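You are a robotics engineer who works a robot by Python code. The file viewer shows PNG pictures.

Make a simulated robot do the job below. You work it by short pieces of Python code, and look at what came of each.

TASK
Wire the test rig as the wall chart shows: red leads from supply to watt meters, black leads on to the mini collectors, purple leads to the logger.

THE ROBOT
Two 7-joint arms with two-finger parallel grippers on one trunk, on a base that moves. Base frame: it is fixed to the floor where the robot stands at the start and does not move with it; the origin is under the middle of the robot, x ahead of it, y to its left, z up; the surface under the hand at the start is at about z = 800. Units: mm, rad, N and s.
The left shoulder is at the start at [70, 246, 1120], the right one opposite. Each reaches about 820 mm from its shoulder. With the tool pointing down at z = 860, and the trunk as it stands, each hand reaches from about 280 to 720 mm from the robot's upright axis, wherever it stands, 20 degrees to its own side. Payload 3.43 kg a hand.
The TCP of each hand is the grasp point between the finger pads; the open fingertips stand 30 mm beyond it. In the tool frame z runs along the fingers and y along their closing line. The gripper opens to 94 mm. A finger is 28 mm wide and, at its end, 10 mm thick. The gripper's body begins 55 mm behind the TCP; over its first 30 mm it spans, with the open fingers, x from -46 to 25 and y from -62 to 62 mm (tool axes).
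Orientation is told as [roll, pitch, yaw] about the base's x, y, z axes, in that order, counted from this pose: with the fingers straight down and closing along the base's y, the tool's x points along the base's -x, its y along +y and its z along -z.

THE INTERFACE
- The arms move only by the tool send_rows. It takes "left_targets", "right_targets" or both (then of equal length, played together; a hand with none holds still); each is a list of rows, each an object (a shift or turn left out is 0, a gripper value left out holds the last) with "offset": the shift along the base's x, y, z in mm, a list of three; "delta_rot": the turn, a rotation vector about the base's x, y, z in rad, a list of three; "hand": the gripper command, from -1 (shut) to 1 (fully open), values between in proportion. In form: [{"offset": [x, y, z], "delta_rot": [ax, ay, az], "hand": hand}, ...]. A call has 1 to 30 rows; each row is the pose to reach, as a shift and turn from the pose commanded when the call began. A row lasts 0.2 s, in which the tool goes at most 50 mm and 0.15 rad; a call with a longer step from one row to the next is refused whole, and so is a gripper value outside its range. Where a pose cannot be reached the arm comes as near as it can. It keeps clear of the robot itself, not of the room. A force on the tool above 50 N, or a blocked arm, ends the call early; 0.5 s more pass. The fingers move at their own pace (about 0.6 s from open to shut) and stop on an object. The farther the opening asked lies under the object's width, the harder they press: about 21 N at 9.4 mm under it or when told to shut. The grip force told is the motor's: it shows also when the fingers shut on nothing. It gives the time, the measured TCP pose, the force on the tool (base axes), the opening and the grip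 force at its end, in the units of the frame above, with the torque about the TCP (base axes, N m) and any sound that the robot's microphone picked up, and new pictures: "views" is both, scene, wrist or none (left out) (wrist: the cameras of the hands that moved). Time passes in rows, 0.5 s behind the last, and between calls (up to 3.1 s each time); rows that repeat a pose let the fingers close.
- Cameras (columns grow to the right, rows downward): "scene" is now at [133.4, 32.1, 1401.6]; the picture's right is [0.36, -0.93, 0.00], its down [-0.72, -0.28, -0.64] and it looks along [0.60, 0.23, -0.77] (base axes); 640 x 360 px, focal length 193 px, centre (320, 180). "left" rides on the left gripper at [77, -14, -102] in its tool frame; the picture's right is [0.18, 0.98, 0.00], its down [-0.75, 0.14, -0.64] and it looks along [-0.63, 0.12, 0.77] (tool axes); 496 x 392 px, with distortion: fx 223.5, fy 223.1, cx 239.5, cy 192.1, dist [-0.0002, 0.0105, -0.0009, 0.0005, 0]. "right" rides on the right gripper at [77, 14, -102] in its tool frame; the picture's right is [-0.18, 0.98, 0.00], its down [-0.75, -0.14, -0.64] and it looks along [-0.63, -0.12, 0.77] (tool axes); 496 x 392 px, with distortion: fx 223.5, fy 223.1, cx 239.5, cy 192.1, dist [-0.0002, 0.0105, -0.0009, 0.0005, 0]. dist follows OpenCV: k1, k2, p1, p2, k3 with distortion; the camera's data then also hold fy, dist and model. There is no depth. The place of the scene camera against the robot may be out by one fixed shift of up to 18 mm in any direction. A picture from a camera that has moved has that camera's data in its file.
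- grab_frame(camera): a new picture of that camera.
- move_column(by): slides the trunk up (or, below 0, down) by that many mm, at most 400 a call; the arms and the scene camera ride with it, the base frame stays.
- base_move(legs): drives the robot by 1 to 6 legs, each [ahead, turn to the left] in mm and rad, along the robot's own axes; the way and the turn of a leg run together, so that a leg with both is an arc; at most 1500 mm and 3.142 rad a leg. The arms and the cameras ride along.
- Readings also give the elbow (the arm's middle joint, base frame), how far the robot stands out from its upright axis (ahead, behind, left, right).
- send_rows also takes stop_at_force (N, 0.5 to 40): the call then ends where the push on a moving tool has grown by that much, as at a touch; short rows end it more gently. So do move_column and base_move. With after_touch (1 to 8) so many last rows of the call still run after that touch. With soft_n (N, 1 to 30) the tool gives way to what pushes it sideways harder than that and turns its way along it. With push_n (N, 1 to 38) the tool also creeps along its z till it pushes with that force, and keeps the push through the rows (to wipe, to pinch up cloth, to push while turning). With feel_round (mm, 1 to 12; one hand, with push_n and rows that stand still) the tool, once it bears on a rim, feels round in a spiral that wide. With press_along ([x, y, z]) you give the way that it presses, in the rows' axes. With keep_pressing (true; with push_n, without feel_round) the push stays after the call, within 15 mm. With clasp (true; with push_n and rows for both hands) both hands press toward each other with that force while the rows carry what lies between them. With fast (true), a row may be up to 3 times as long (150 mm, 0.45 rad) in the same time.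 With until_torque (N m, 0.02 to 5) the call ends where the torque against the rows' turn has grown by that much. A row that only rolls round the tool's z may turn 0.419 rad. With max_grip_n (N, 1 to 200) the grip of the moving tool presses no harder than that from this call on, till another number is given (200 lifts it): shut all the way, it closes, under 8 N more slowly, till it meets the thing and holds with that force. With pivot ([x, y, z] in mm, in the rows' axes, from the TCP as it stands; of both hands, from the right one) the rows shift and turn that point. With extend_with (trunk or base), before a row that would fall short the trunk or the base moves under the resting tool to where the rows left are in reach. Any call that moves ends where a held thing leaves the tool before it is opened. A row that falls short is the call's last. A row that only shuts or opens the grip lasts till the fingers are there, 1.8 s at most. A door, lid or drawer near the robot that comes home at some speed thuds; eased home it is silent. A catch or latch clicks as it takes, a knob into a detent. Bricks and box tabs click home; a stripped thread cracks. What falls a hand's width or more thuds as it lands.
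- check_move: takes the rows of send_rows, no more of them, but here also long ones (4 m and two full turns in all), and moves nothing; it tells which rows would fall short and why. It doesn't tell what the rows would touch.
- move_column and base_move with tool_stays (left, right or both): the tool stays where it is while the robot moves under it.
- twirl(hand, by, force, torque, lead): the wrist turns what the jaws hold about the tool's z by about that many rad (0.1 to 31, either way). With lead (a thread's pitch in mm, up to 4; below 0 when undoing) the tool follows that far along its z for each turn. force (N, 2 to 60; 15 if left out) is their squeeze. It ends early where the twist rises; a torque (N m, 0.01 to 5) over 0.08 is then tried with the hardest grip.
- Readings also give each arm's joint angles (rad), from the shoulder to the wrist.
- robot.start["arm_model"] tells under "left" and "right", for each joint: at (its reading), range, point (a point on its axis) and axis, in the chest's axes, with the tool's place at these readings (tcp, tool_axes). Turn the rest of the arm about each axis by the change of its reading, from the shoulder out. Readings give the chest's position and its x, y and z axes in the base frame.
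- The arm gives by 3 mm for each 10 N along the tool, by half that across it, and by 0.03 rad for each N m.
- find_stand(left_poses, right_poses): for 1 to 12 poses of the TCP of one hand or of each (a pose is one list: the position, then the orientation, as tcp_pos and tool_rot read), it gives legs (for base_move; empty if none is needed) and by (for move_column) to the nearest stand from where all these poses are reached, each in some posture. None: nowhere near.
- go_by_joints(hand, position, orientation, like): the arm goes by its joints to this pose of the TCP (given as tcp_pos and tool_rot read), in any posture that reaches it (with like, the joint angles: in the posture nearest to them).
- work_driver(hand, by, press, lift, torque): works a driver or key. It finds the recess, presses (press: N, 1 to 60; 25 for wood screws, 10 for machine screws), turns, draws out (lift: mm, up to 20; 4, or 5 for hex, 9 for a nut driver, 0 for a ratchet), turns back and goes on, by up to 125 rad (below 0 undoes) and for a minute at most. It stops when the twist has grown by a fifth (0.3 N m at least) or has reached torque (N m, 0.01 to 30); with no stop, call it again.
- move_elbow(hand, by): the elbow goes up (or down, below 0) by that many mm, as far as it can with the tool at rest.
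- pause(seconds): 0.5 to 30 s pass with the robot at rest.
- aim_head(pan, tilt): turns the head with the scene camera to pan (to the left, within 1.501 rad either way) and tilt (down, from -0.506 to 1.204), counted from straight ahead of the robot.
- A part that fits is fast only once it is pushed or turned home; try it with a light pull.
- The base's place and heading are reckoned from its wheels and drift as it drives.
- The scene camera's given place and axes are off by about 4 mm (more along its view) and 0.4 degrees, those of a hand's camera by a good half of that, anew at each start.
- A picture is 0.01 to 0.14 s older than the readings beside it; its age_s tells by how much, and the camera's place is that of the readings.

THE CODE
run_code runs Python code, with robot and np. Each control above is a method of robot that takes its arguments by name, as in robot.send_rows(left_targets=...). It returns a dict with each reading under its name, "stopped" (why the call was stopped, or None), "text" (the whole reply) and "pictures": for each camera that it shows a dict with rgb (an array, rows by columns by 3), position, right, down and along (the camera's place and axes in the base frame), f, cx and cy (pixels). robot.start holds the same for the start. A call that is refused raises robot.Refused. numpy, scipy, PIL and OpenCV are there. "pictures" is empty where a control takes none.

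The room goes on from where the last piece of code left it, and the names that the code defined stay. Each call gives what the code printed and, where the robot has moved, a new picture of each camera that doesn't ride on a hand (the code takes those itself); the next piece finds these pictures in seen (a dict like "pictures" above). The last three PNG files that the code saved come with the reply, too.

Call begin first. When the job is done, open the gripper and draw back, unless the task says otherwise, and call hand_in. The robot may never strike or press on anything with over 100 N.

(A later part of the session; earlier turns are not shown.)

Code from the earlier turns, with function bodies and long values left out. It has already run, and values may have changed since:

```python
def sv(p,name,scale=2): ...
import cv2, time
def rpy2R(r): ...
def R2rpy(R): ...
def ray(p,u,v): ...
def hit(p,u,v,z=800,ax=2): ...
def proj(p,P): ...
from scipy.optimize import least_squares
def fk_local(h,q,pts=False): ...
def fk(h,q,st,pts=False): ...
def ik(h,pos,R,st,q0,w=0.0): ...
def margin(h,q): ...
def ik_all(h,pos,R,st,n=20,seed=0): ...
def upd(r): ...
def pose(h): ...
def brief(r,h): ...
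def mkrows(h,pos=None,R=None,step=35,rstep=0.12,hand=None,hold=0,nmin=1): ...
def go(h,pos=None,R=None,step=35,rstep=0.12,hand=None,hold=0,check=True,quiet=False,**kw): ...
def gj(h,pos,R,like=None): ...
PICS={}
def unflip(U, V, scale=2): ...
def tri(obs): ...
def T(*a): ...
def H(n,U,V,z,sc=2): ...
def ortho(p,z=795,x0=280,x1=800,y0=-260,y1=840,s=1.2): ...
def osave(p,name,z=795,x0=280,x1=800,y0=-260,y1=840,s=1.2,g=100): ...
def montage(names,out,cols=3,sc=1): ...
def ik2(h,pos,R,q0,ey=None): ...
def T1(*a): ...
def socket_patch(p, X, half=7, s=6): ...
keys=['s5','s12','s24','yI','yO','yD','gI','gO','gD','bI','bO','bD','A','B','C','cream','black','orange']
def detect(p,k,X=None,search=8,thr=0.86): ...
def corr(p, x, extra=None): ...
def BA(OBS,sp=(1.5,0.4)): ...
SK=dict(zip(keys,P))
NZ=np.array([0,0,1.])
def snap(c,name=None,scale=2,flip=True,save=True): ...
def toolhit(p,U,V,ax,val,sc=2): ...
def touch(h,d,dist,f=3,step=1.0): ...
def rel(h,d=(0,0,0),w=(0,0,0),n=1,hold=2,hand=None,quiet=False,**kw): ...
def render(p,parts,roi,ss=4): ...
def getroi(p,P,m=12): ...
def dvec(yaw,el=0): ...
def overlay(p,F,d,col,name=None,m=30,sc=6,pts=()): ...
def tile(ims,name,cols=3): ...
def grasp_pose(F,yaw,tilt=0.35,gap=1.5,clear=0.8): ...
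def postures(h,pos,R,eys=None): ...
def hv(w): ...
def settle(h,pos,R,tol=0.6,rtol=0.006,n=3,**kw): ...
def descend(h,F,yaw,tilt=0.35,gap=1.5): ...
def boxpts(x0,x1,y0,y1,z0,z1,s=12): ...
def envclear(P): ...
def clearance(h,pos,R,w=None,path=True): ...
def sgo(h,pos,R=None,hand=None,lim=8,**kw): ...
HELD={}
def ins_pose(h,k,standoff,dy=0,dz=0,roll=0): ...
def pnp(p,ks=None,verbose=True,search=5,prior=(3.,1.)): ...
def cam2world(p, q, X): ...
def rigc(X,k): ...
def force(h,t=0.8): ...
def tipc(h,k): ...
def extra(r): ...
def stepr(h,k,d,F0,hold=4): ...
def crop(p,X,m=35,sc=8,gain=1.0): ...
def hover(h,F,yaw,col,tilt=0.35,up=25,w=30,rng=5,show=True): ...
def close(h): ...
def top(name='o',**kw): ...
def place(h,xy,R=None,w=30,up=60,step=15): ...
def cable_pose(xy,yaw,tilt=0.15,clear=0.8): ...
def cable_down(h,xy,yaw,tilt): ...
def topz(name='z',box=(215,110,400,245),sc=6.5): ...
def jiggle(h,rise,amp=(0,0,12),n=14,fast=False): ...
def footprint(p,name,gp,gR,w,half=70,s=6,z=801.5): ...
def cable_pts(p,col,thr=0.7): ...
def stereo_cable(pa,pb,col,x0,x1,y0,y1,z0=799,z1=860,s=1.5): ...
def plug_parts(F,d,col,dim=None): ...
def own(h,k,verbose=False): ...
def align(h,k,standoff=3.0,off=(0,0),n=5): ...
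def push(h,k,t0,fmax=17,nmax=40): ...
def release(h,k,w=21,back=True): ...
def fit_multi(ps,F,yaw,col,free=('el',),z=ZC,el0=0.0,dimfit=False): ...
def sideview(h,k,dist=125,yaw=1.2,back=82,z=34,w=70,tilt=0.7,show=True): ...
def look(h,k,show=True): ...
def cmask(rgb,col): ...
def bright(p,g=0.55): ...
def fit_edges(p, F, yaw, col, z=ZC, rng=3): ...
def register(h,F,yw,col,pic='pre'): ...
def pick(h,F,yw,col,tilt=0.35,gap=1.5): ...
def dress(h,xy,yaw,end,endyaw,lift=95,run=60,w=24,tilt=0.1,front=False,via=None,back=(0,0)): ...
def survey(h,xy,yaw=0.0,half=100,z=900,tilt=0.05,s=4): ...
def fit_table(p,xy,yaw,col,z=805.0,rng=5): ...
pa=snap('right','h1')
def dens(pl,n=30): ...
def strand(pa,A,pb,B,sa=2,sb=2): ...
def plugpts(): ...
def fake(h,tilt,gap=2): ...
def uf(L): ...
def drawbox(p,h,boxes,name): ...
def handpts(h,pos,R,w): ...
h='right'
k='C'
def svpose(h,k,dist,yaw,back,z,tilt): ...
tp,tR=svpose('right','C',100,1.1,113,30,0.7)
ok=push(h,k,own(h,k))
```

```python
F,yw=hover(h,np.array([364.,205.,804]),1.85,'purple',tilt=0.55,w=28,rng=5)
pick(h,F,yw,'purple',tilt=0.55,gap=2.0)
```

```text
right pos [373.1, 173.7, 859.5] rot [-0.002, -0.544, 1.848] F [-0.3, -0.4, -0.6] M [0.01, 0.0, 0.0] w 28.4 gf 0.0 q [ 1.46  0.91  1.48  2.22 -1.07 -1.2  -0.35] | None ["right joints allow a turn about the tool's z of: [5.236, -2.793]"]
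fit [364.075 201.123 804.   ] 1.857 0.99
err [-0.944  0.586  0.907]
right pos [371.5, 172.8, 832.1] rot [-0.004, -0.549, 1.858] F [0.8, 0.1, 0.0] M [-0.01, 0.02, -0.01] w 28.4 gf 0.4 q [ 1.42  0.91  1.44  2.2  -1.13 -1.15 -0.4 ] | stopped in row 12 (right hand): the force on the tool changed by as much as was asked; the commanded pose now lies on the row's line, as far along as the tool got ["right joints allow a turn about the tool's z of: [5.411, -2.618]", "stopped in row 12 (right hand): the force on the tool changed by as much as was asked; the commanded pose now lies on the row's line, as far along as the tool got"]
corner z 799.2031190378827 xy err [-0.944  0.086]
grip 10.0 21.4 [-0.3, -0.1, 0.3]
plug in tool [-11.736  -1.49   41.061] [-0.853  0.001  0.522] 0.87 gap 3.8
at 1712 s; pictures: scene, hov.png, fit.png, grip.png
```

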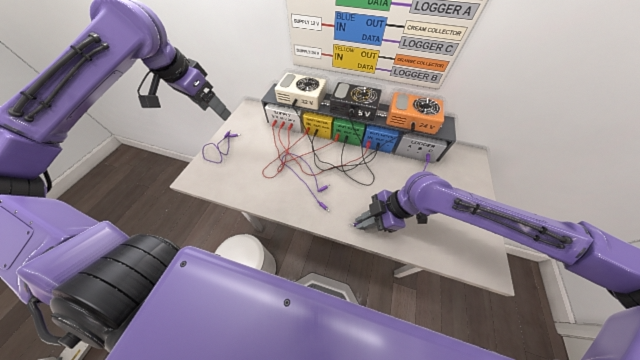

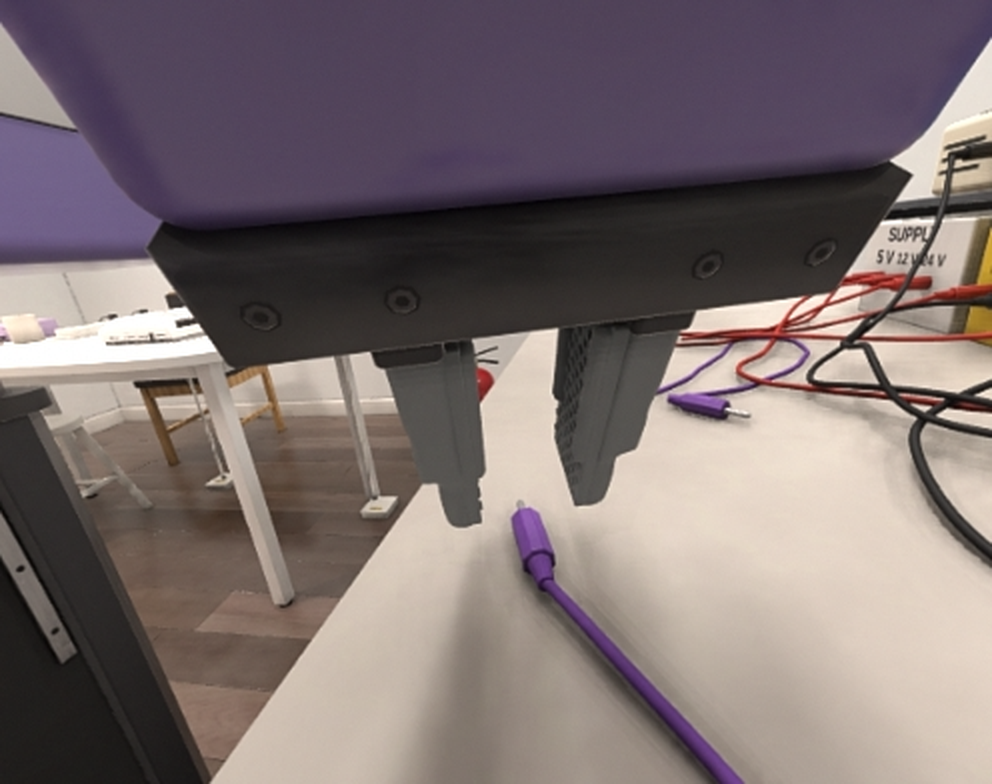

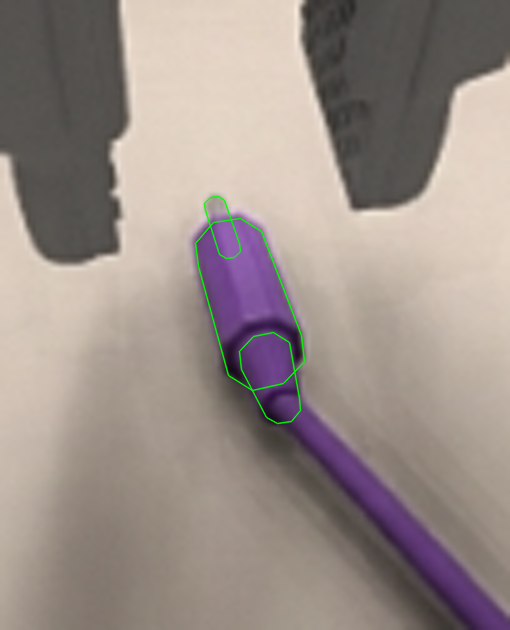

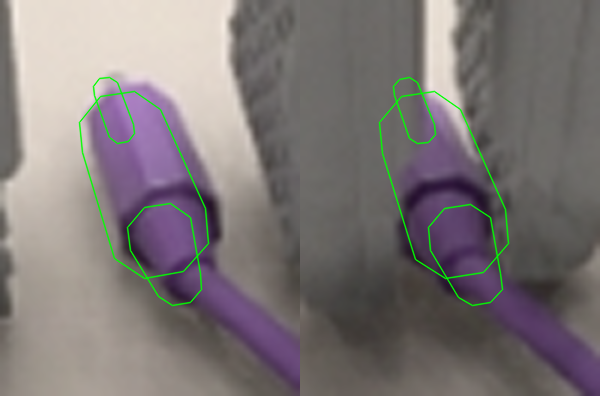

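```python
k='bD'
rel(h,[20,0,55],n=4,quiet=True,hold=0)
sgo(h,[480,130,890],rpy2R([0,-0.55,0.8]),step=20,quiet=True,stop_at_force=3)
ip,iR=ins_pose(h,k,55,dy=-12); sgo(h,ip+[0,0,8],iR,step=20,quiet=True,stop_at_force=3)
ip,iR=ins_pose(h,k,14); r=sgo(h,ip,iR,step=10,hold=2,stop_at_force=3)
print(own(h,k,verbose=True),tipc(h,k))
p=snap(h,'h1'); top()
Hd=HELD[h]; pos,R=pose(h); overlay(bright(p,0.7),pos+R@Hd['F'],R@Hd['d'],'purple','m',m=14,sc=9)
```

```text
right pos [610.0, 135.4, 866.4] rot [0.001, -0.551, -0.06] F [0.1, -1.1, -0.1] M [0.02, 0.01, 0.01] w 10.0 gf 21.0 q [ 1.66  0.52  1.33  1.7  -1.66 -1.41  1.75] | None ["right joints allow a turn about the tool's z of: [1.222, -4.712]"]
pnp right ['A', 'B'] [ 0.96  0.61 -1.41 -0.23 -0.67  0.5 ] max px 0.05
[-14.382  -1.777  -1.755] [-14.551  -1.702  -0.792]
at 1725 s; pictures: scene, h1.png, o.png, m.png
```

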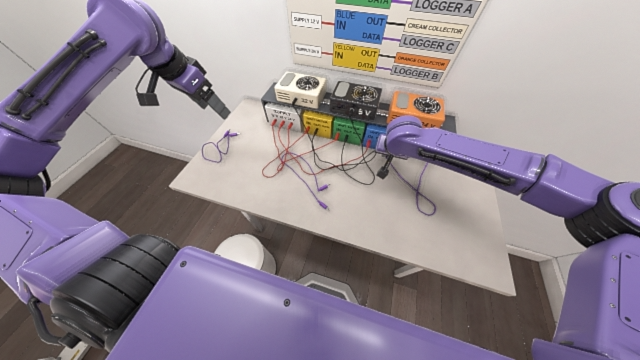

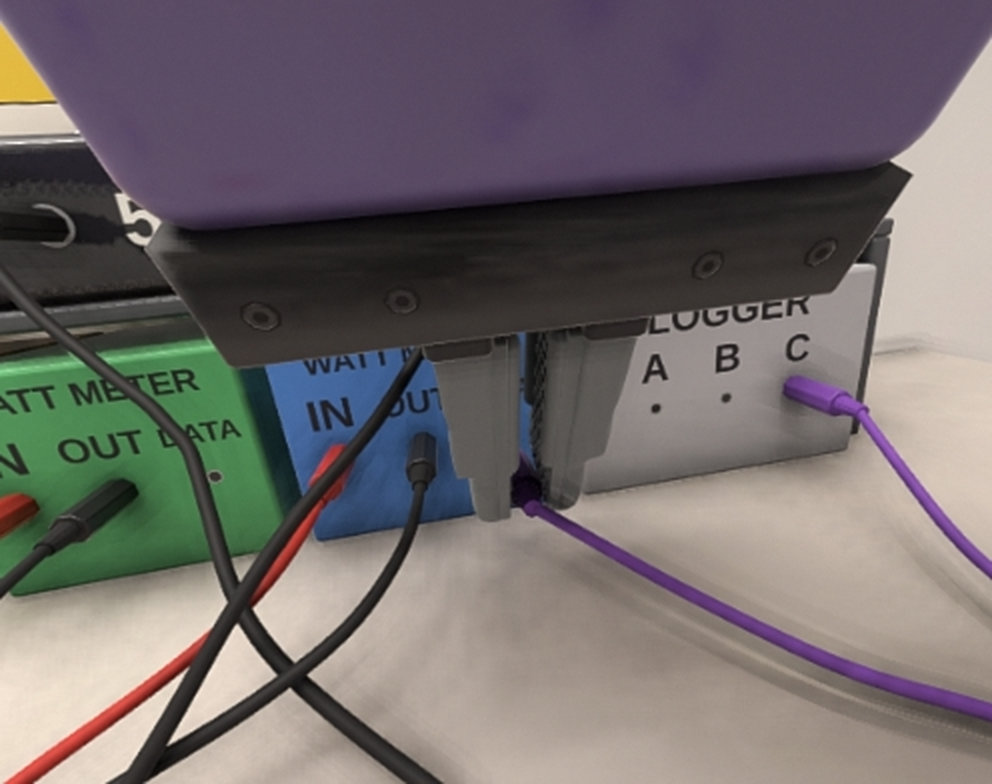

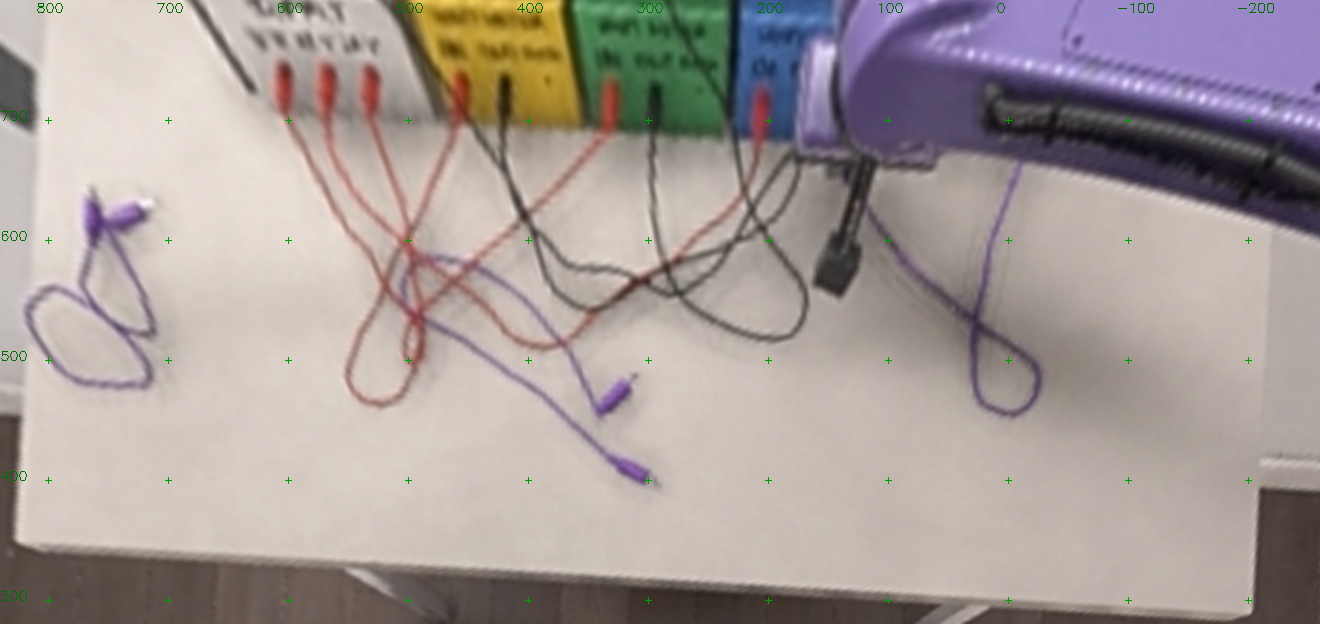

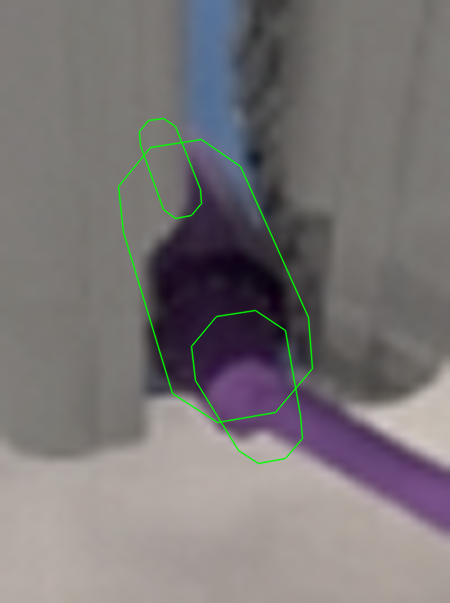

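```python
t=align(h,k,standoff=3,off=(-0.3,-1.0),n=5); ok=push(h,k,own(h,k))
p=snap(h,'h1')
if ok: release(h,k,w=20)
p=snap(h,'h2')
```

```text
pnp right ['A', 'B'] [ 0.96  0.57 -1.36 -0.2  -0.67  0.44] max px 0.05
own [-14.43  -1.75  -1.74] arm [-14.55  -1.7   -0.79]
own [-2.05 -1.75 -0.51] arm [-2.88 -0.58 -0.63]
own [-2.31  0.74 -0.85] arm [-1.76  0.03 -0.44]
own [-3.99 -3.14 -1.6 ] arm [-2.95 -1.84 -1.74]
own [-3.02 -1.78 -3.22] arm [-2.05 -0.08 -2.34]
-1.5,-1.3,-1.9:f0.4,0.0,0.4 | -1.5,-1.4,-1.9:f-0.0,-0.2,0.4 | -0.7,-1.8,-1.1:f0.2,0.3,0.1 | 2.2,-1.7,-1.2:f0.1,0.0,0.3 | 2.1,-1.8,-1.5:f0.1,0.5,0.3 | 3.8,-1.5,-0.2:f0.1,-0.1,0.2 | 3.5,-1.5,-0.4:f-1.0,-0.8,0.8 | 5.6,-1.7,-1.0:f-0.8,-0.4,0.4 | 5.7,-1.7,0.0:f-1.9,0.7,0.5 | 7.4,-2.4,1.0:f-3.3,1.0,0.2 | 8.0,-1.8,-0.0:f-2.4,-0.1,-0.0 | 8.1,-1.8,-0.1:f-2.5,-1.1,-0.1 | 8.1,-1.4,-0.7:f-3.2,-0.6,-0.4 | 8.4,-1.5,-0.6:f-4.6,-0.5,-0.5 | 9.8,-1.5,-0.8:f-6.6,0.1,-0.0 | 10.1,-1.5,-0.8:f-7.4,0.5,-0.4 | 10.2,-1.9,1.0:f-8.6,-0.2,0.4 | 10.3,-1.9,0.9:f-10.3,0.1,-0.3 | 11.4,-0.9,-0.9:f-11.5,-0.8,0.7 | 11.6,-1.0,-0.8:f-12.4,0.2,-0.3 | 12.0,-2.4,0.1:f-14.0,-0.2,-0.5 | 15.4,-1.3,0.2:f-10.6,0.0,0.6['heard: snap'] | 15.4,-1.3,0.2:f-10.3,1.0,-0.4 | 15.5,-1.6,-0.8:f-11.3,-0.6,-0.4 | 15.6,-1.7,-0.8:f-12.6,-0.7,-0.6 | 15.6,-1.6,-1.0:f-14.4,-0.8,0.5
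own now [15.81  0.03 -1.63] snap True w 9.9
pull test 16.2:f-8.8,0.0,-0.5 | 16.3:f-1.8,1.2,-0.7 | 16.4:f0.6,3.0,-0.5 | 16.3:f3.4,2.5,1.2 | 16.3:f-1.7
at 1768 s; pictures: scene, h1.png, h2.png
```

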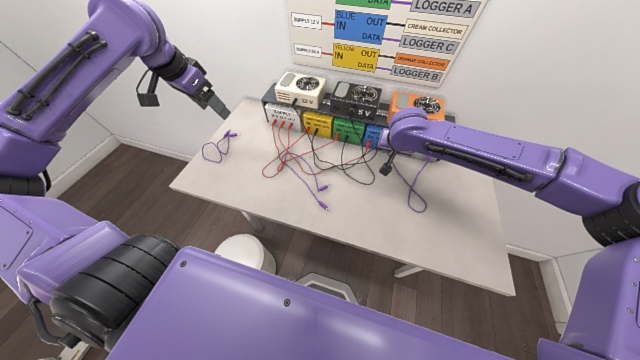

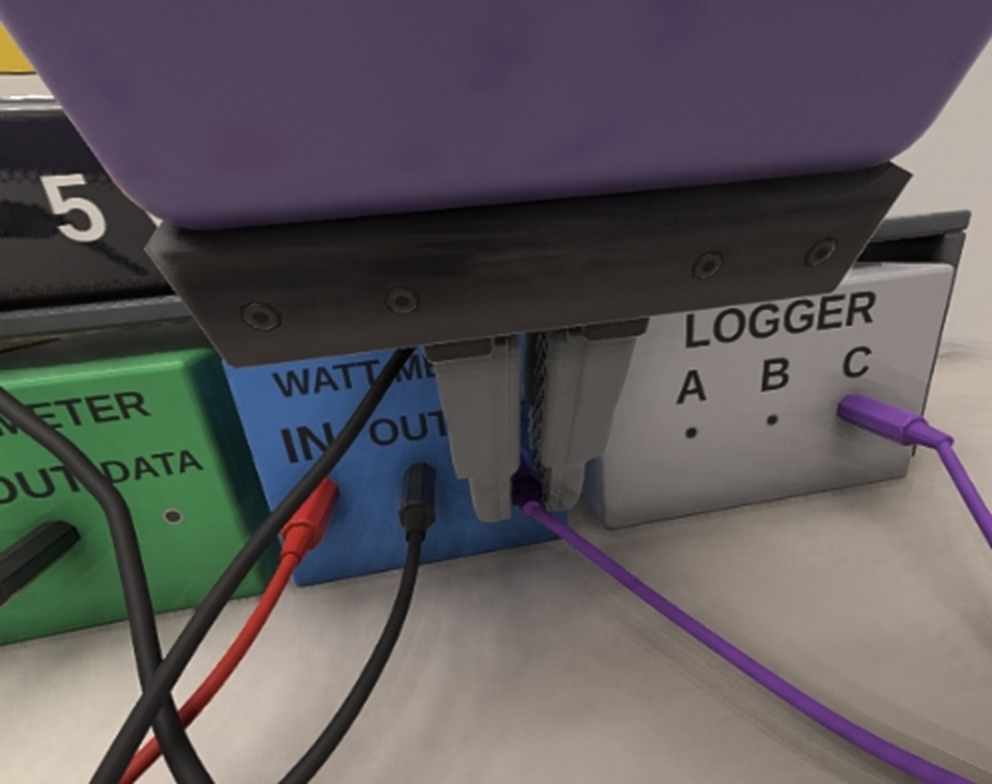

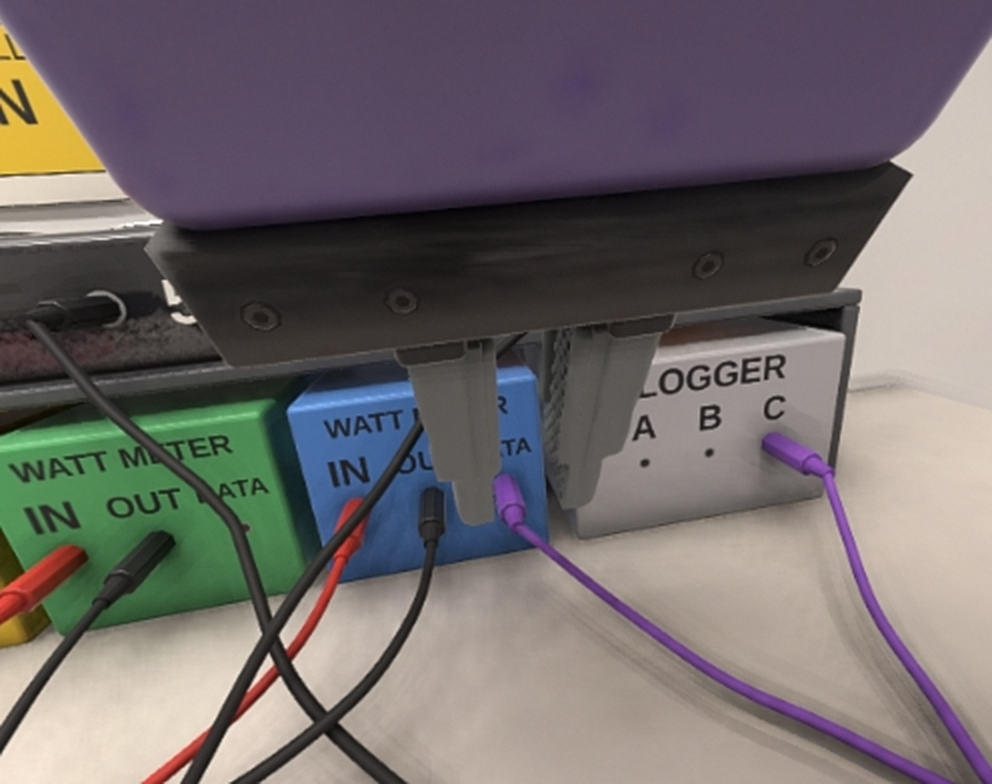

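```python
sgo(h,[500,140,940],rpy2R([0,-0.45,-0.1]),quiet=True,stop_at_force=4)
sgo(h,[440,310,920],rpy2R([0,-0.4,-0.5]),quiet=True,stop_at_force=4)
gp,gR=grasp_pose(np.array([468.,308,804]),-0.8,0.55)
print(robot.check_move(right_targets=mkrows('right',gp,gR,50,0.15,None,0))['text'][:300])
F,yw=hover(h,np.array([468.,308,804]),-0.8,'purple',tilt=0.55,w=24,rng=6)
gp,gR=grasp_pose(F,yw,0.55,gap=2)
p=PICS['hov']; osave(p,'o',z=803,x0=410,x1=520,y0=270,y1=380,s=7,g=10); footprint(p,'o',gp,gR,24)
```

```text
every row is in reach
right pos [448.7, 329.6, 856.2] rot [-0.003, -0.543, -0.801] F [0.7, 0.2, 0.5] M [-0.01, 0.01, -0.01] w 24.2 gf 0.1 q [ 1.95 -0.35  1.11  1.44 -0.91 -1.78  2.99] | None ["right joints allow a turn about the tool's z of: [0.0, -6.283]"]
fit [470.239 312.65  804.   ] -0.763 0.99
at 1782 s; pictures: scene, hov.png, fit.png, o.png
```

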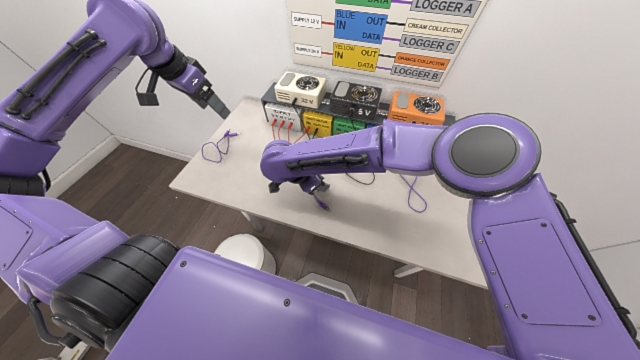

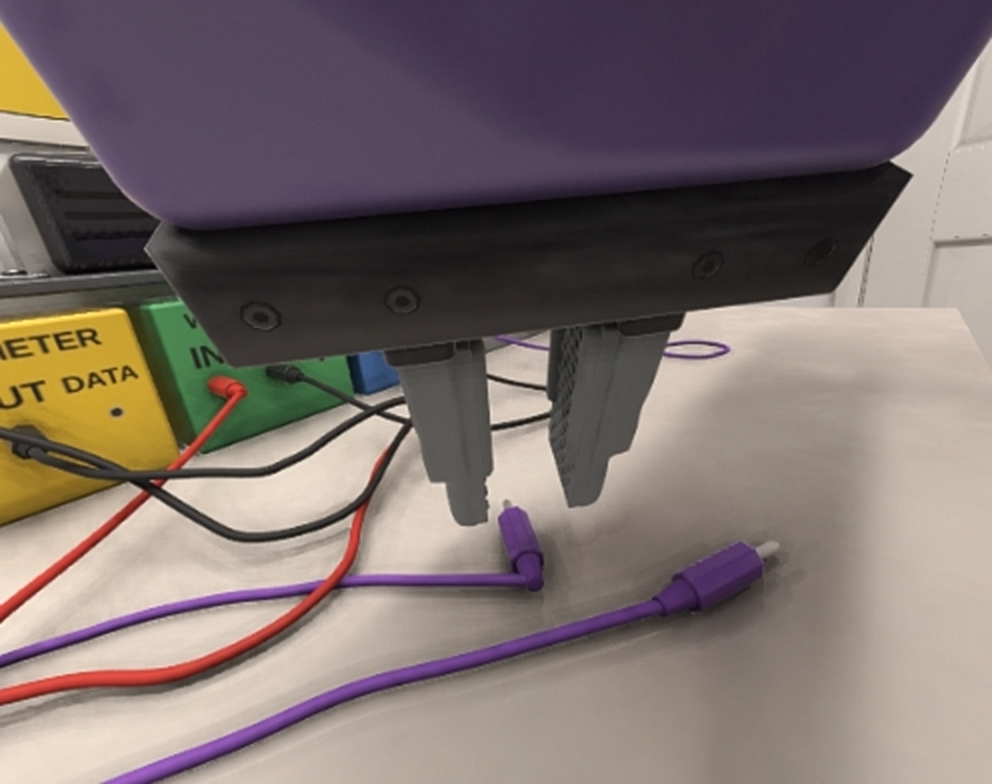

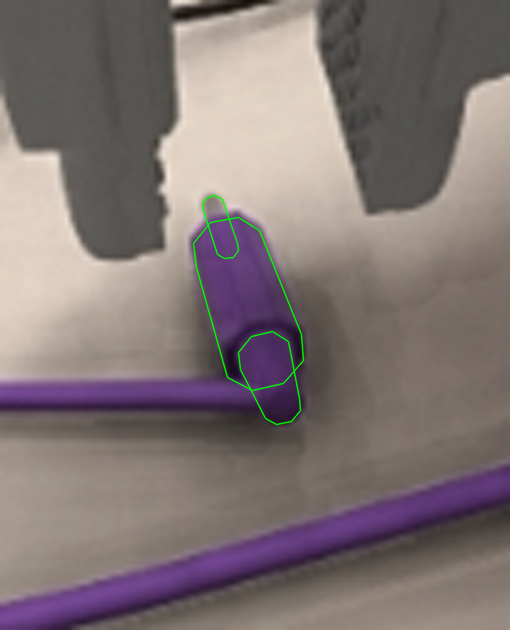

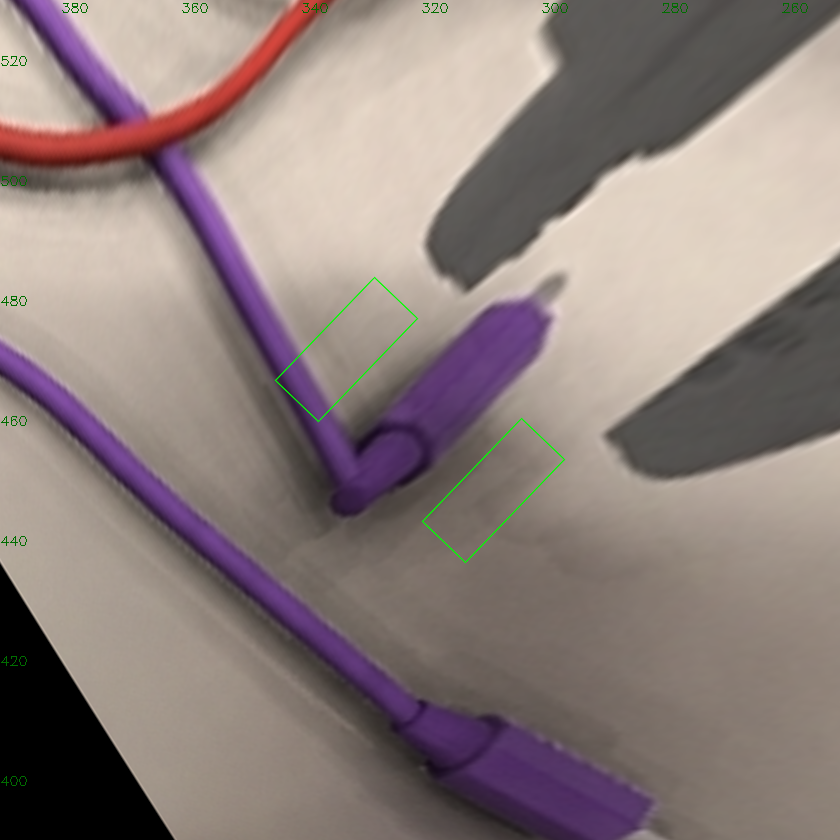

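```python
descend(h,F,yw,tilt=0.3,gap=-9); close(h)
pp,RR=pose(h)
rel(h,[0,0,8],n=2,quiet=True,hold=0)
r=sgo(h,pp+[-8,-70,8],RR,step=10,stop_at_force=3)
r=sgo(h,pp+[-12,-150,8],rpy2R([0,-0.3,-0.9]),step=10,stop_at_force=3)
snap(h,'h1'); top()
```

```text
err [ 0.329 -0.302  0.403]
right pos [462.0, 322.1, 831.8] rot [0.005, -0.303, -0.76] F [-0.4, -0.4, 0.2] M [-0.02, -0.03, 0.01] w 24.3 gf 0.5 q [ 1.81 -0.17  1.17  1.47 -1.02 -1.64  2.8 ] | stopped in row 9 (right hand): the force on the tool changed by as much as was asked; the commanded pose now lies on the row's line, as far along as the tool got ["right joints allow a turn about the tool's z of: [0.349, -6.109]", "stopped in row 9 (right hand): the force on the tool changed by as much as was asked; the commanded pose now lies on the row's line, as far along as the tool got"]
corner z 798.9896006437745 xy err [1.329 0.298]
grip 10.0 20.8 [0.3, -0.2, -0.1]
right pos [453.6, 251.4, 841.0] rot [0.004, -0.296, -0.762] F [0.1, 0.7, 0.5] M [0.01, 0.01, 0.02] w 10.0 gf 21.0 q [ 1.88  0.06  1.14  1.74 -1.08 -1.58  2.82] | None ["right joints allow a turn about the tool's z of: [0.524, -6.283]"]
right pos [450.6, 171.6, 839.5] rot [0.002, -0.298, -0.902] F [-0.5, 0.2, -1.0] M [0.01, 0.03, -0.02] w 10.0 gf 21.2 q [ 1.94  0.28  1.06  1.93 -1.11 -1.56  2.9 ] | None ["right joints allow a turn about the tool's z of: [0.524, -6.283]"]
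at 1797 s; pictures: scene, h1.png, o.png
```

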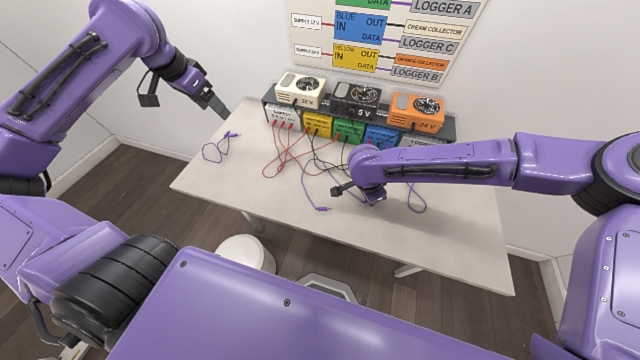

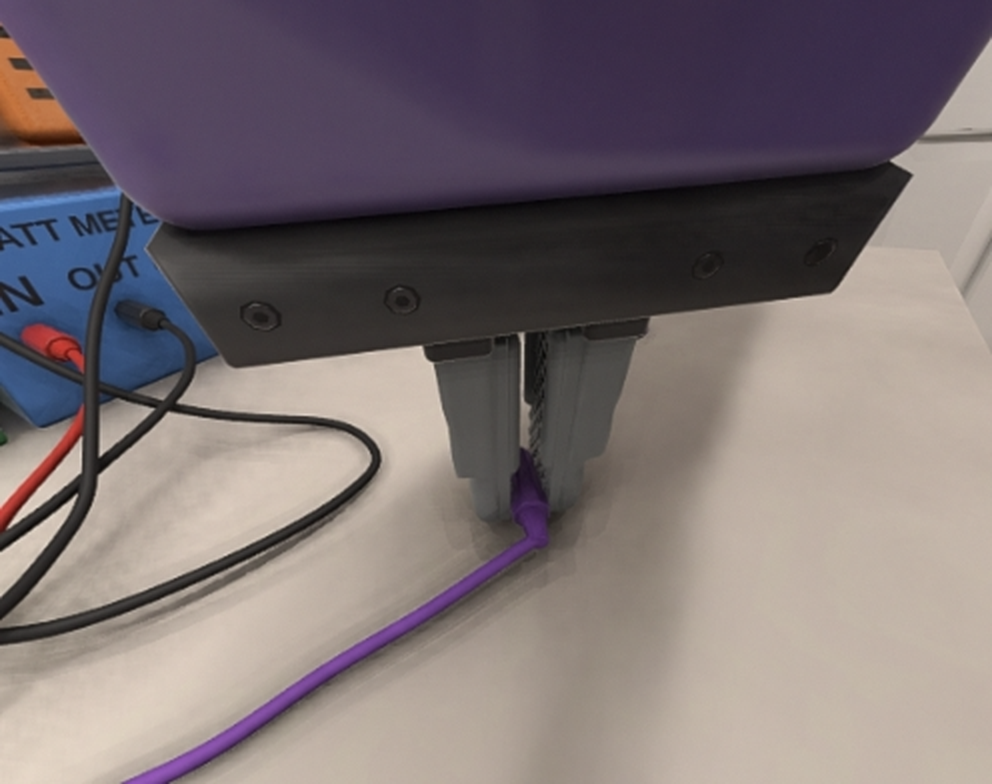

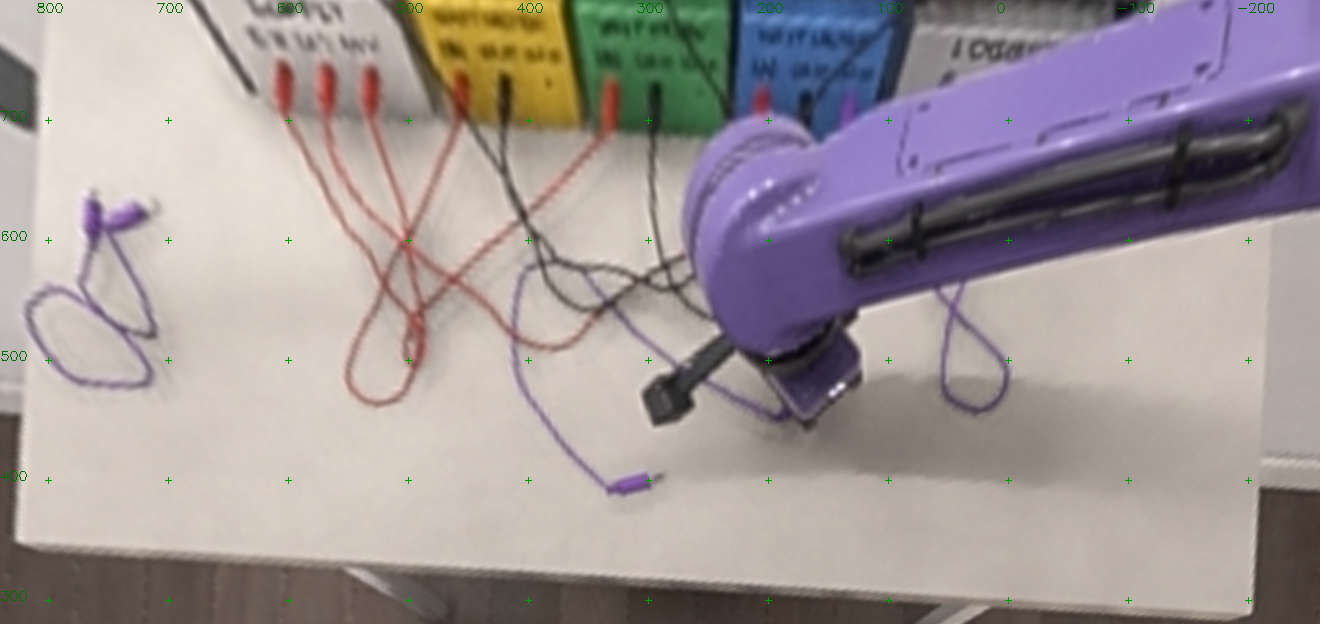

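```python
r=sgo(h,[400,110,840],rpy2R([0,-0.3,-1.1]),step=10,stop_at_force=3)
r=sgo(h,[365,0,840],rpy2R([0,-0.3,-1.2]),step=10,stop_at_force=3)
top()
```

```text
right pos [400.8, 109.3, 840.2] rot [0.0, -0.299, -1.1] F [0.1, 0.6, 0.0] M [0.01, 0.02, 0.01] w 10.0 gf 20.7 q [ 2.24  0.3   0.81  2.18 -1.06 -1.28  3.01] | None ["right joints allow a turn about the tool's z of: [0.524, -6.283]"]
right pos [363.2, 1.3, 839.1] rot [-0.002, -0.3, -1.197] F [0.9, 0.8, -0.2] M [0.01, 0.0, 0.0] w 10.0 gf 21.3 q [ 2.57  0.38  0.39  2.44 -1.19 -0.95  2.87] | None ["right joints allow a turn about the tool's z of: [1.047, -6.109]"]
at 1806 s; pictures: scene, o.png
```

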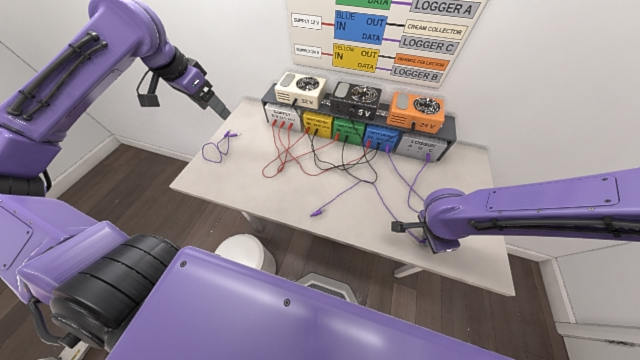

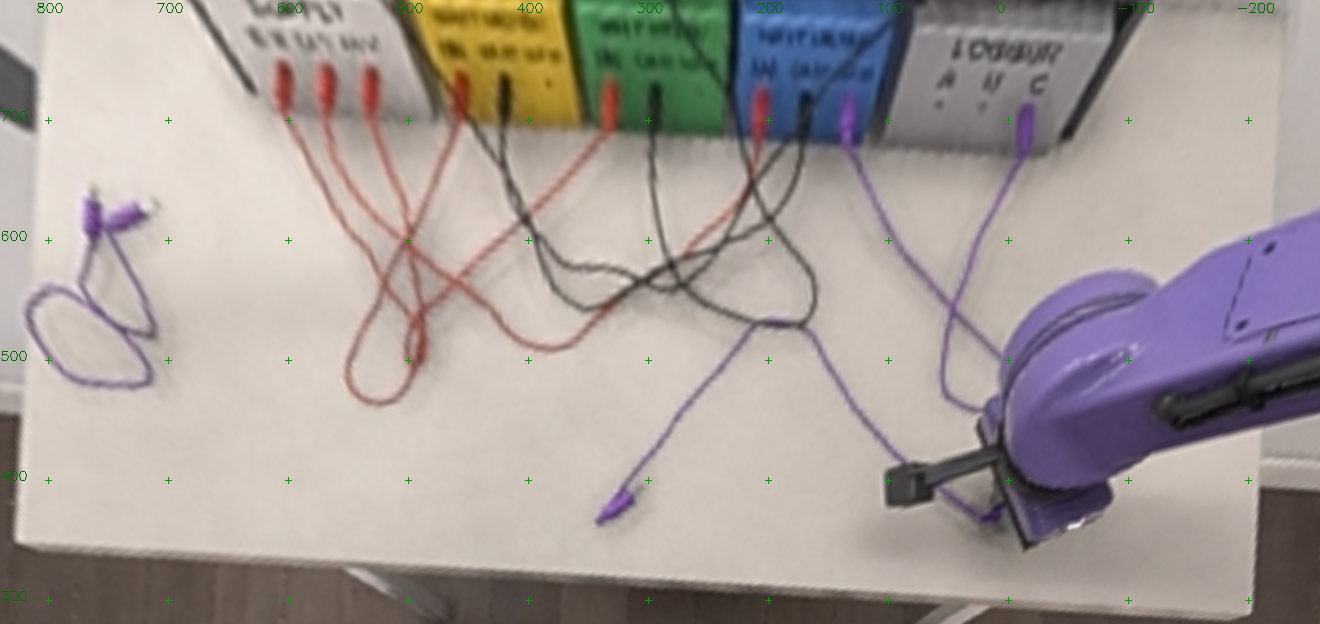

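```python
r=sgo(h,[385,-60,840],rpy2R([0,-0.3,-1.2]),step=10,stop_at_force=3,quiet=True)
r=sgo(h,[405,-100,840],rpy2R([0,-0.3,-1.15]),step=10,stop_at_force=3,quiet=True)
pp,RR=pose(h); place(h,pp[:2],w=24,up=25)
F0_=pp+RR@[-14,0,30]-dvec(-1.15)*8; F0_[2]=804
F,yw=hover(h,F0_,-1.15,'purple',tilt=0.58,w=24,rng=6)
gp,gR=grasp_pose(F,yw,0.58,gap=2)
p=PICS['hov']; osave(p,'o2',z=803,x0=F[0]-55,x1=F[0]+55,y0=F[1]-40,y1=F[1]+70,s=6,g=10); footprint(p,'o2',gp,gR,24); top()
```

```text
right pos [404.3, -99.5, 859.8] rot [0.002, -0.303, -1.152] F [0.0, -1.0, 1.3] M [-0.04, 0.0, -0.01] w 24.2 gf 0.0 q [ 2.74  0.65  0.1   2.34 -1.23 -1.    2.44] | None ["right joints allow a turn about the tool's z of: [2.094, -5.585]"]
right pos [396.7, -85.1, 860.0] rot [0.0, -0.578, -1.146] F [-0.4, 0.7, -0.4] M [0.0, -0.03, -0.03] w 24.2 gf 0.0 q [ 2.64  0.35  0.21  2.42 -1.39 -1.06  2.89] | None ["right joints allow a turn about the tool's z of: [0.175, -5.934]"]
fit [ 408.167 -109.349  804.   ] -1.208 1.0
at 1818 s; pictures: scene, fit.png, o2.png, o.png
```

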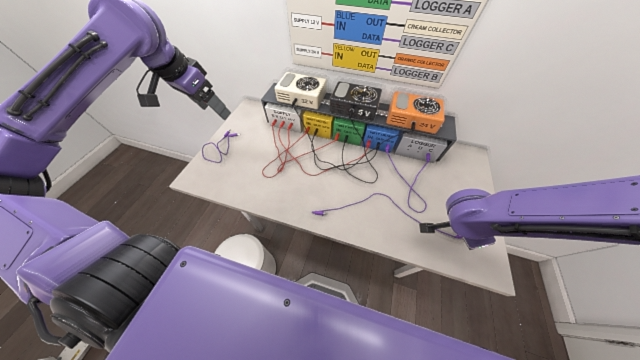

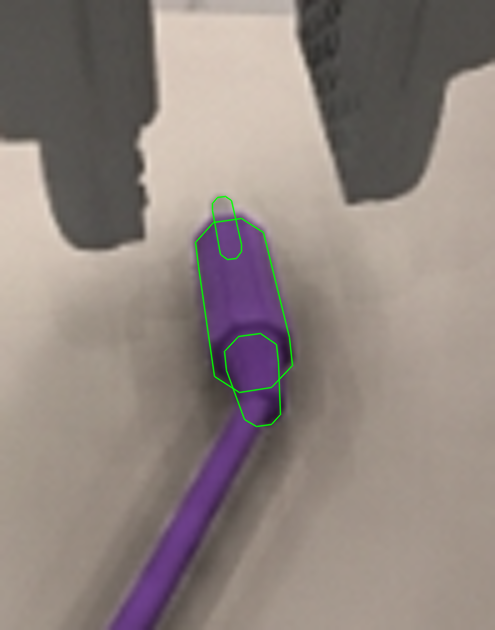

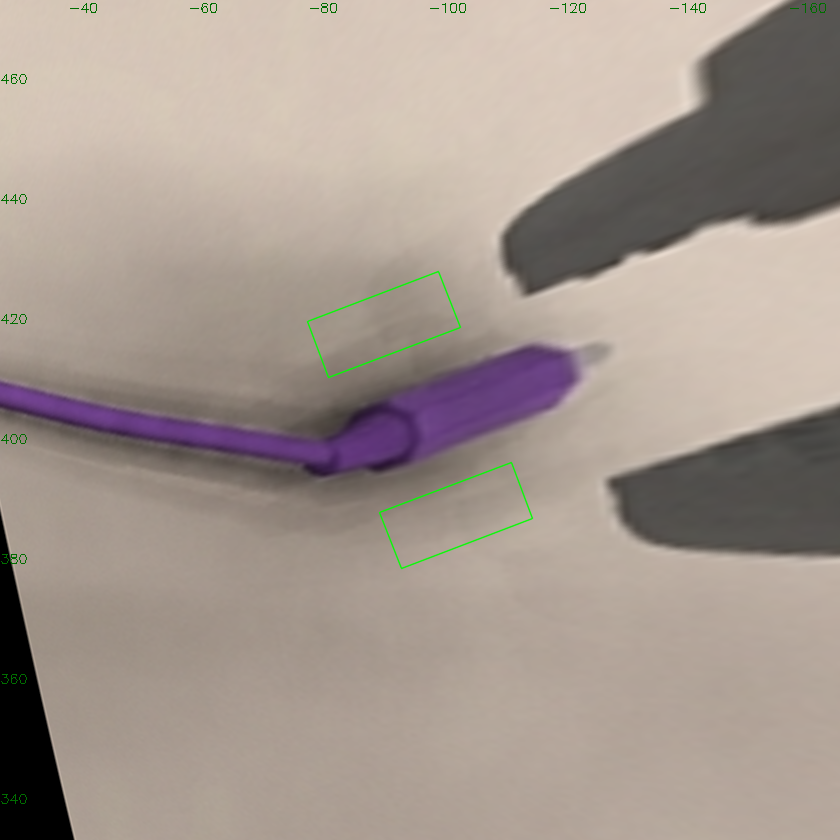

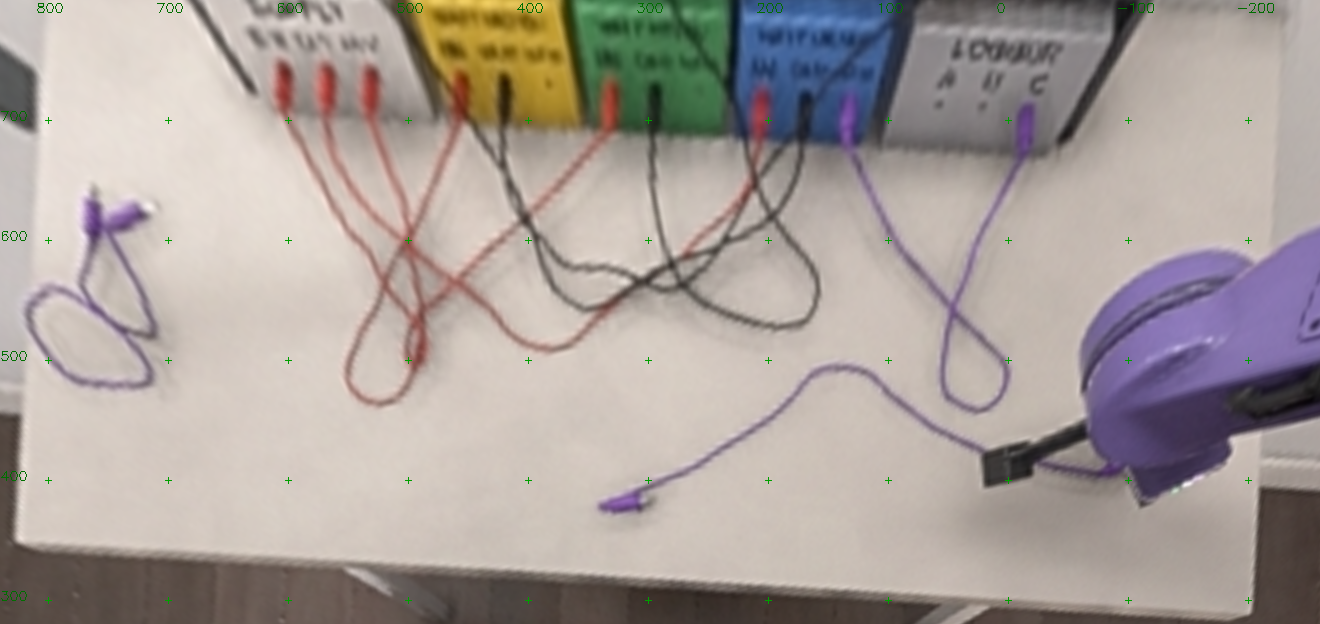

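```python
k='A'
pick(h,F,yw,'purple',tilt=0.58,gap=1.8)
rel(h,[15,0,45],n=4,quiet=True,hold=0)
sgo(h,[470,-40,925],rpy2R([0,-0.58,-0.6]),step=20,quiet=True,stop_at_force=3)
ip,iR=ins_pose(h,k,55); sgo(h,ip+[0,0,30],iR,step=20,quiet=True,stop_at_force=3)
ip,iR=ins_pose(h,k,14); r=sgo(h,ip,iR,step=10,hold=2,stop_at_force=3)
print(own(h,k,verbose=True),tipc(h,k))
p=snap(h,'h1')
Hd=HELD[h]; pos,R=pose(h); overlay(bright(p,0.7),pos+R@Hd['F'],R@Hd['d'],'purple','m',m=14,sc=9)
```

```text
err [-0.526  0.552  0.534]
right pos [397.4, -80.6, 832.8] rot [-0.002, -0.577, -1.206] F [-0.4, -0.3, 0.7] M [-0.03, -0.03, 0.0] w 24.2 gf 0.1 q [ 2.53  0.3   0.22  2.37 -1.41 -1.05  3.  ] | stopped in row 10 (right hand): the force on the tool changed by as much as was asked; the commanded pose now lies on the row's line, as far along as the tool got ["right joints allow a turn about the tool's z of: [0.0, -6.109]", "stopped in row 10 (right hand): the force on the tool changed by as much as was asked; the commanded pose now lies on the row's line, as far along as the tool got"]
corner z 800.019792419745 xy err [-0.126  0.752]
grip 10.2 20.9 [0.4, 0.0, 0.1]
plug in tool [-11.409  -0.163  41.766] [-0.838 -0.009  0.546] 0.79 gap 4.2
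right pos [606.7, 69.7, 868.3] rot [0.002, -0.577, -0.057] F [0.0, 0.1, 0.4] M [0.02, 0.04, -0.02] w 10.2 gf 21.0 q [ 2.24  0.36  0.59  1.82 -1.58 -0.74  1.72] | None ["right joints allow a turn about the tool's z of: [1.222, -4.712]"]
no sockets
[-13.28    2.62    1.246] [-13.28    2.62    1.246]
at 1839 s; pictures: scene, grip.png, h1.png, m.png
```

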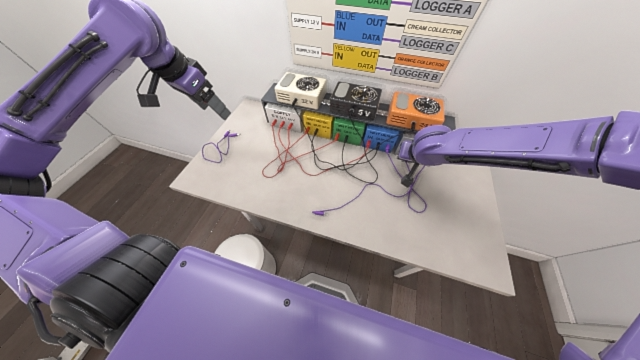

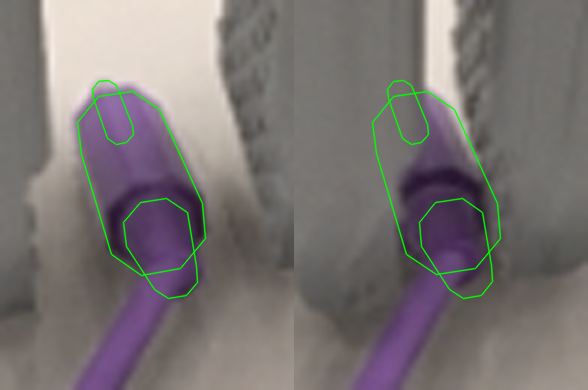

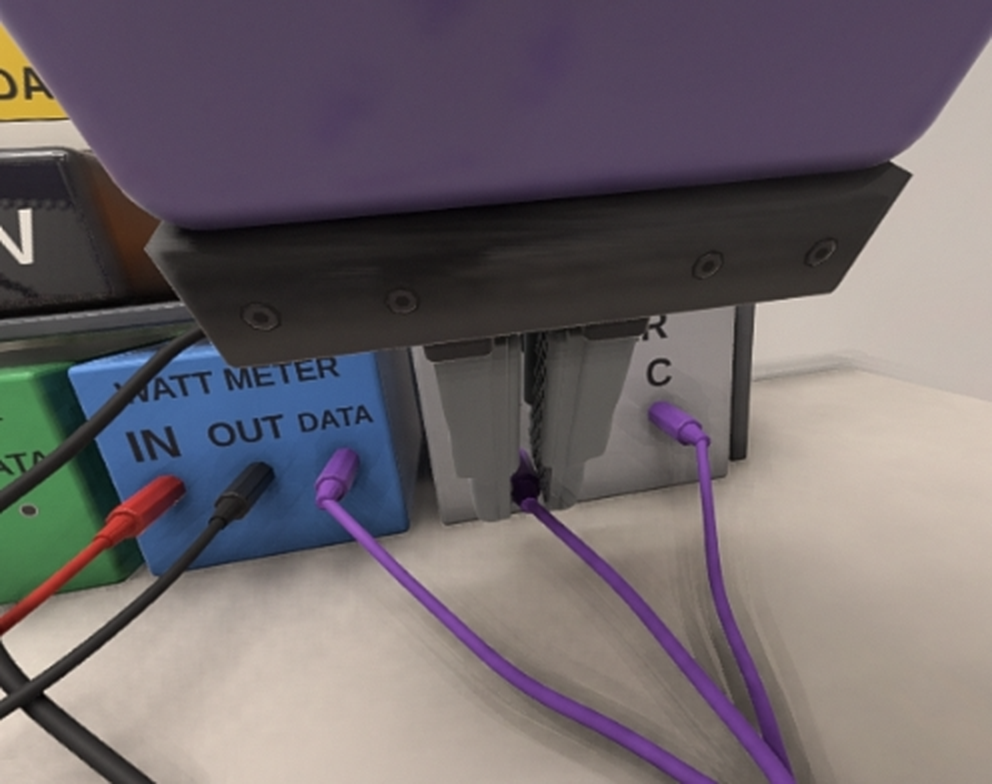

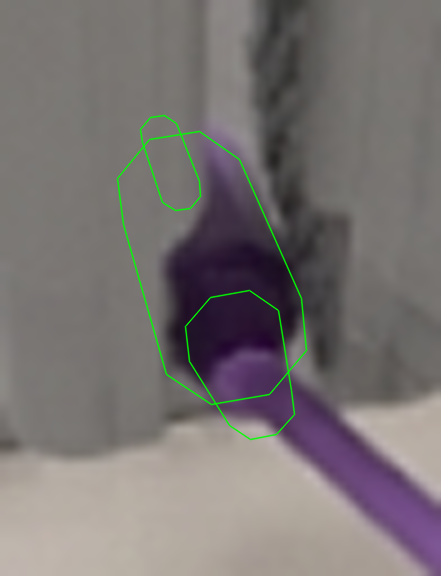

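```python
REFS=[pnp(PICS['h2']),pnp(pa)]
LM={k_:SK[k_]+NZ*17 for k_ in ('yI','yO','yD','gI','gO','gD','bI','bO','bD','A','B','C')}
def lmdetect(p,X,ref,half=8,search=4,thr=0.9):
    s=6
    for q in (p,ref):
        uv=proj(q,X)[0]
        if (X-q['position'])@q['along']<20 or not(18<uv[0]<478 and 18<uv[1]<374): return None
    t,_=socket_patch(ref,X,half,s); im,uv=socket_patch(p,X,half+search,s)
    t=cv2.GaussianBlur(t.astype('f4').mean(2),(0,0),2); g=cv2.GaussianBlur(im.astype('f4').mean(2),(0,0),2)
    if t.std()<6: return None
    c=cv2.matchTemplate(g,t,cv2.TM_CCOEFF_NORMED); j,i=np.unravel_index(c.argmax(),c.shape)
    if c[j,i]<thr or min(i,j)<1 or i>=c.shape[1]-1 or j>=c.shape[0]-1: return None
    di=0.5*(c[j,i-1]-c[j,i+1])/(c[j,i-1]-2*c[j,i]+c[j,i+1]); dj=0.5*(c[j-1,i]-c[j+1,i])/(c[j-1,i]-2*c[j,i]+c[j+1,i])
    ctr=(float(i+di+(t.shape[1]-1)/2),float(j+dj+(t.shape[0]-1)/2))
    return np.array([cv2.getRectSubPix(uv[...,a].copy(),(1,1),ctr)[0,0] for a in(0,1)],float),float(c[j,i])
def pnp(p,ks=None,verbose=True,search=5,prior=(3.,1.)):
    ob=[]
    for k in (ks or keys):
        uv=proj(p,SK[k])[0]
        if (SK[k]-p['position'])@p['along']<20 or not(8<uv[0]<488 and 8<uv[1]<384): continue
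        d=detect(p,k,search=search,thr=0.9)
        if d: ob.append((k,SK[k],d[0],0.1))
    for k,X in LM.items():
        ds=[d for d in (lmdetect(p,X,r) for r in REFS) if d]
        if ds: ob.append(('L'+k,X,max(ds,key=lambda d:d[1])[0],0.25))
    if len(ob)<1: print('no sockets'); return p
    X=np.array([o[1] for o in ob]); U=np.array([o[2] for o in ob]); sg=np.array([o[3] for o in ob])[:,None]
    s=least_squares(lambda x:np.concatenate([((proj(corr(p,x),X)-U)/sg).ravel(),x/np.repeat(prior,3)]),np.zeros(6),loss='soft_l1')
    q=corr(p,s.x)
    if verbose: print('pnp',p.get('hand'),[o[0] for o in ob],s.x.round(2),'px',np.abs(proj(q,X)-U).max(1).round(2))
    return q
print(own(h,k,verbose=True),tipc(h,k))
```

```text
pnp right ['A', 'B'] [-0.53 -0.25 -0.45  0.16  0.27 -0.33] max px 0.03
pnp right ['yD', 'gD', 'bD', 'C'] [-0.46 -0.57 -0.6   0.57  0.01  0.48] max px 0.06
pnp right ['LbI', 'LC'] [ 1.14  0.14 -0.42  0.23 -0.92  1.15] px [0.03 0.05]
[-12.484   2.901  -0.133] [-13.28    2.62    1.246]
at 1839 s; pictures: none, as the robot has not moved
```

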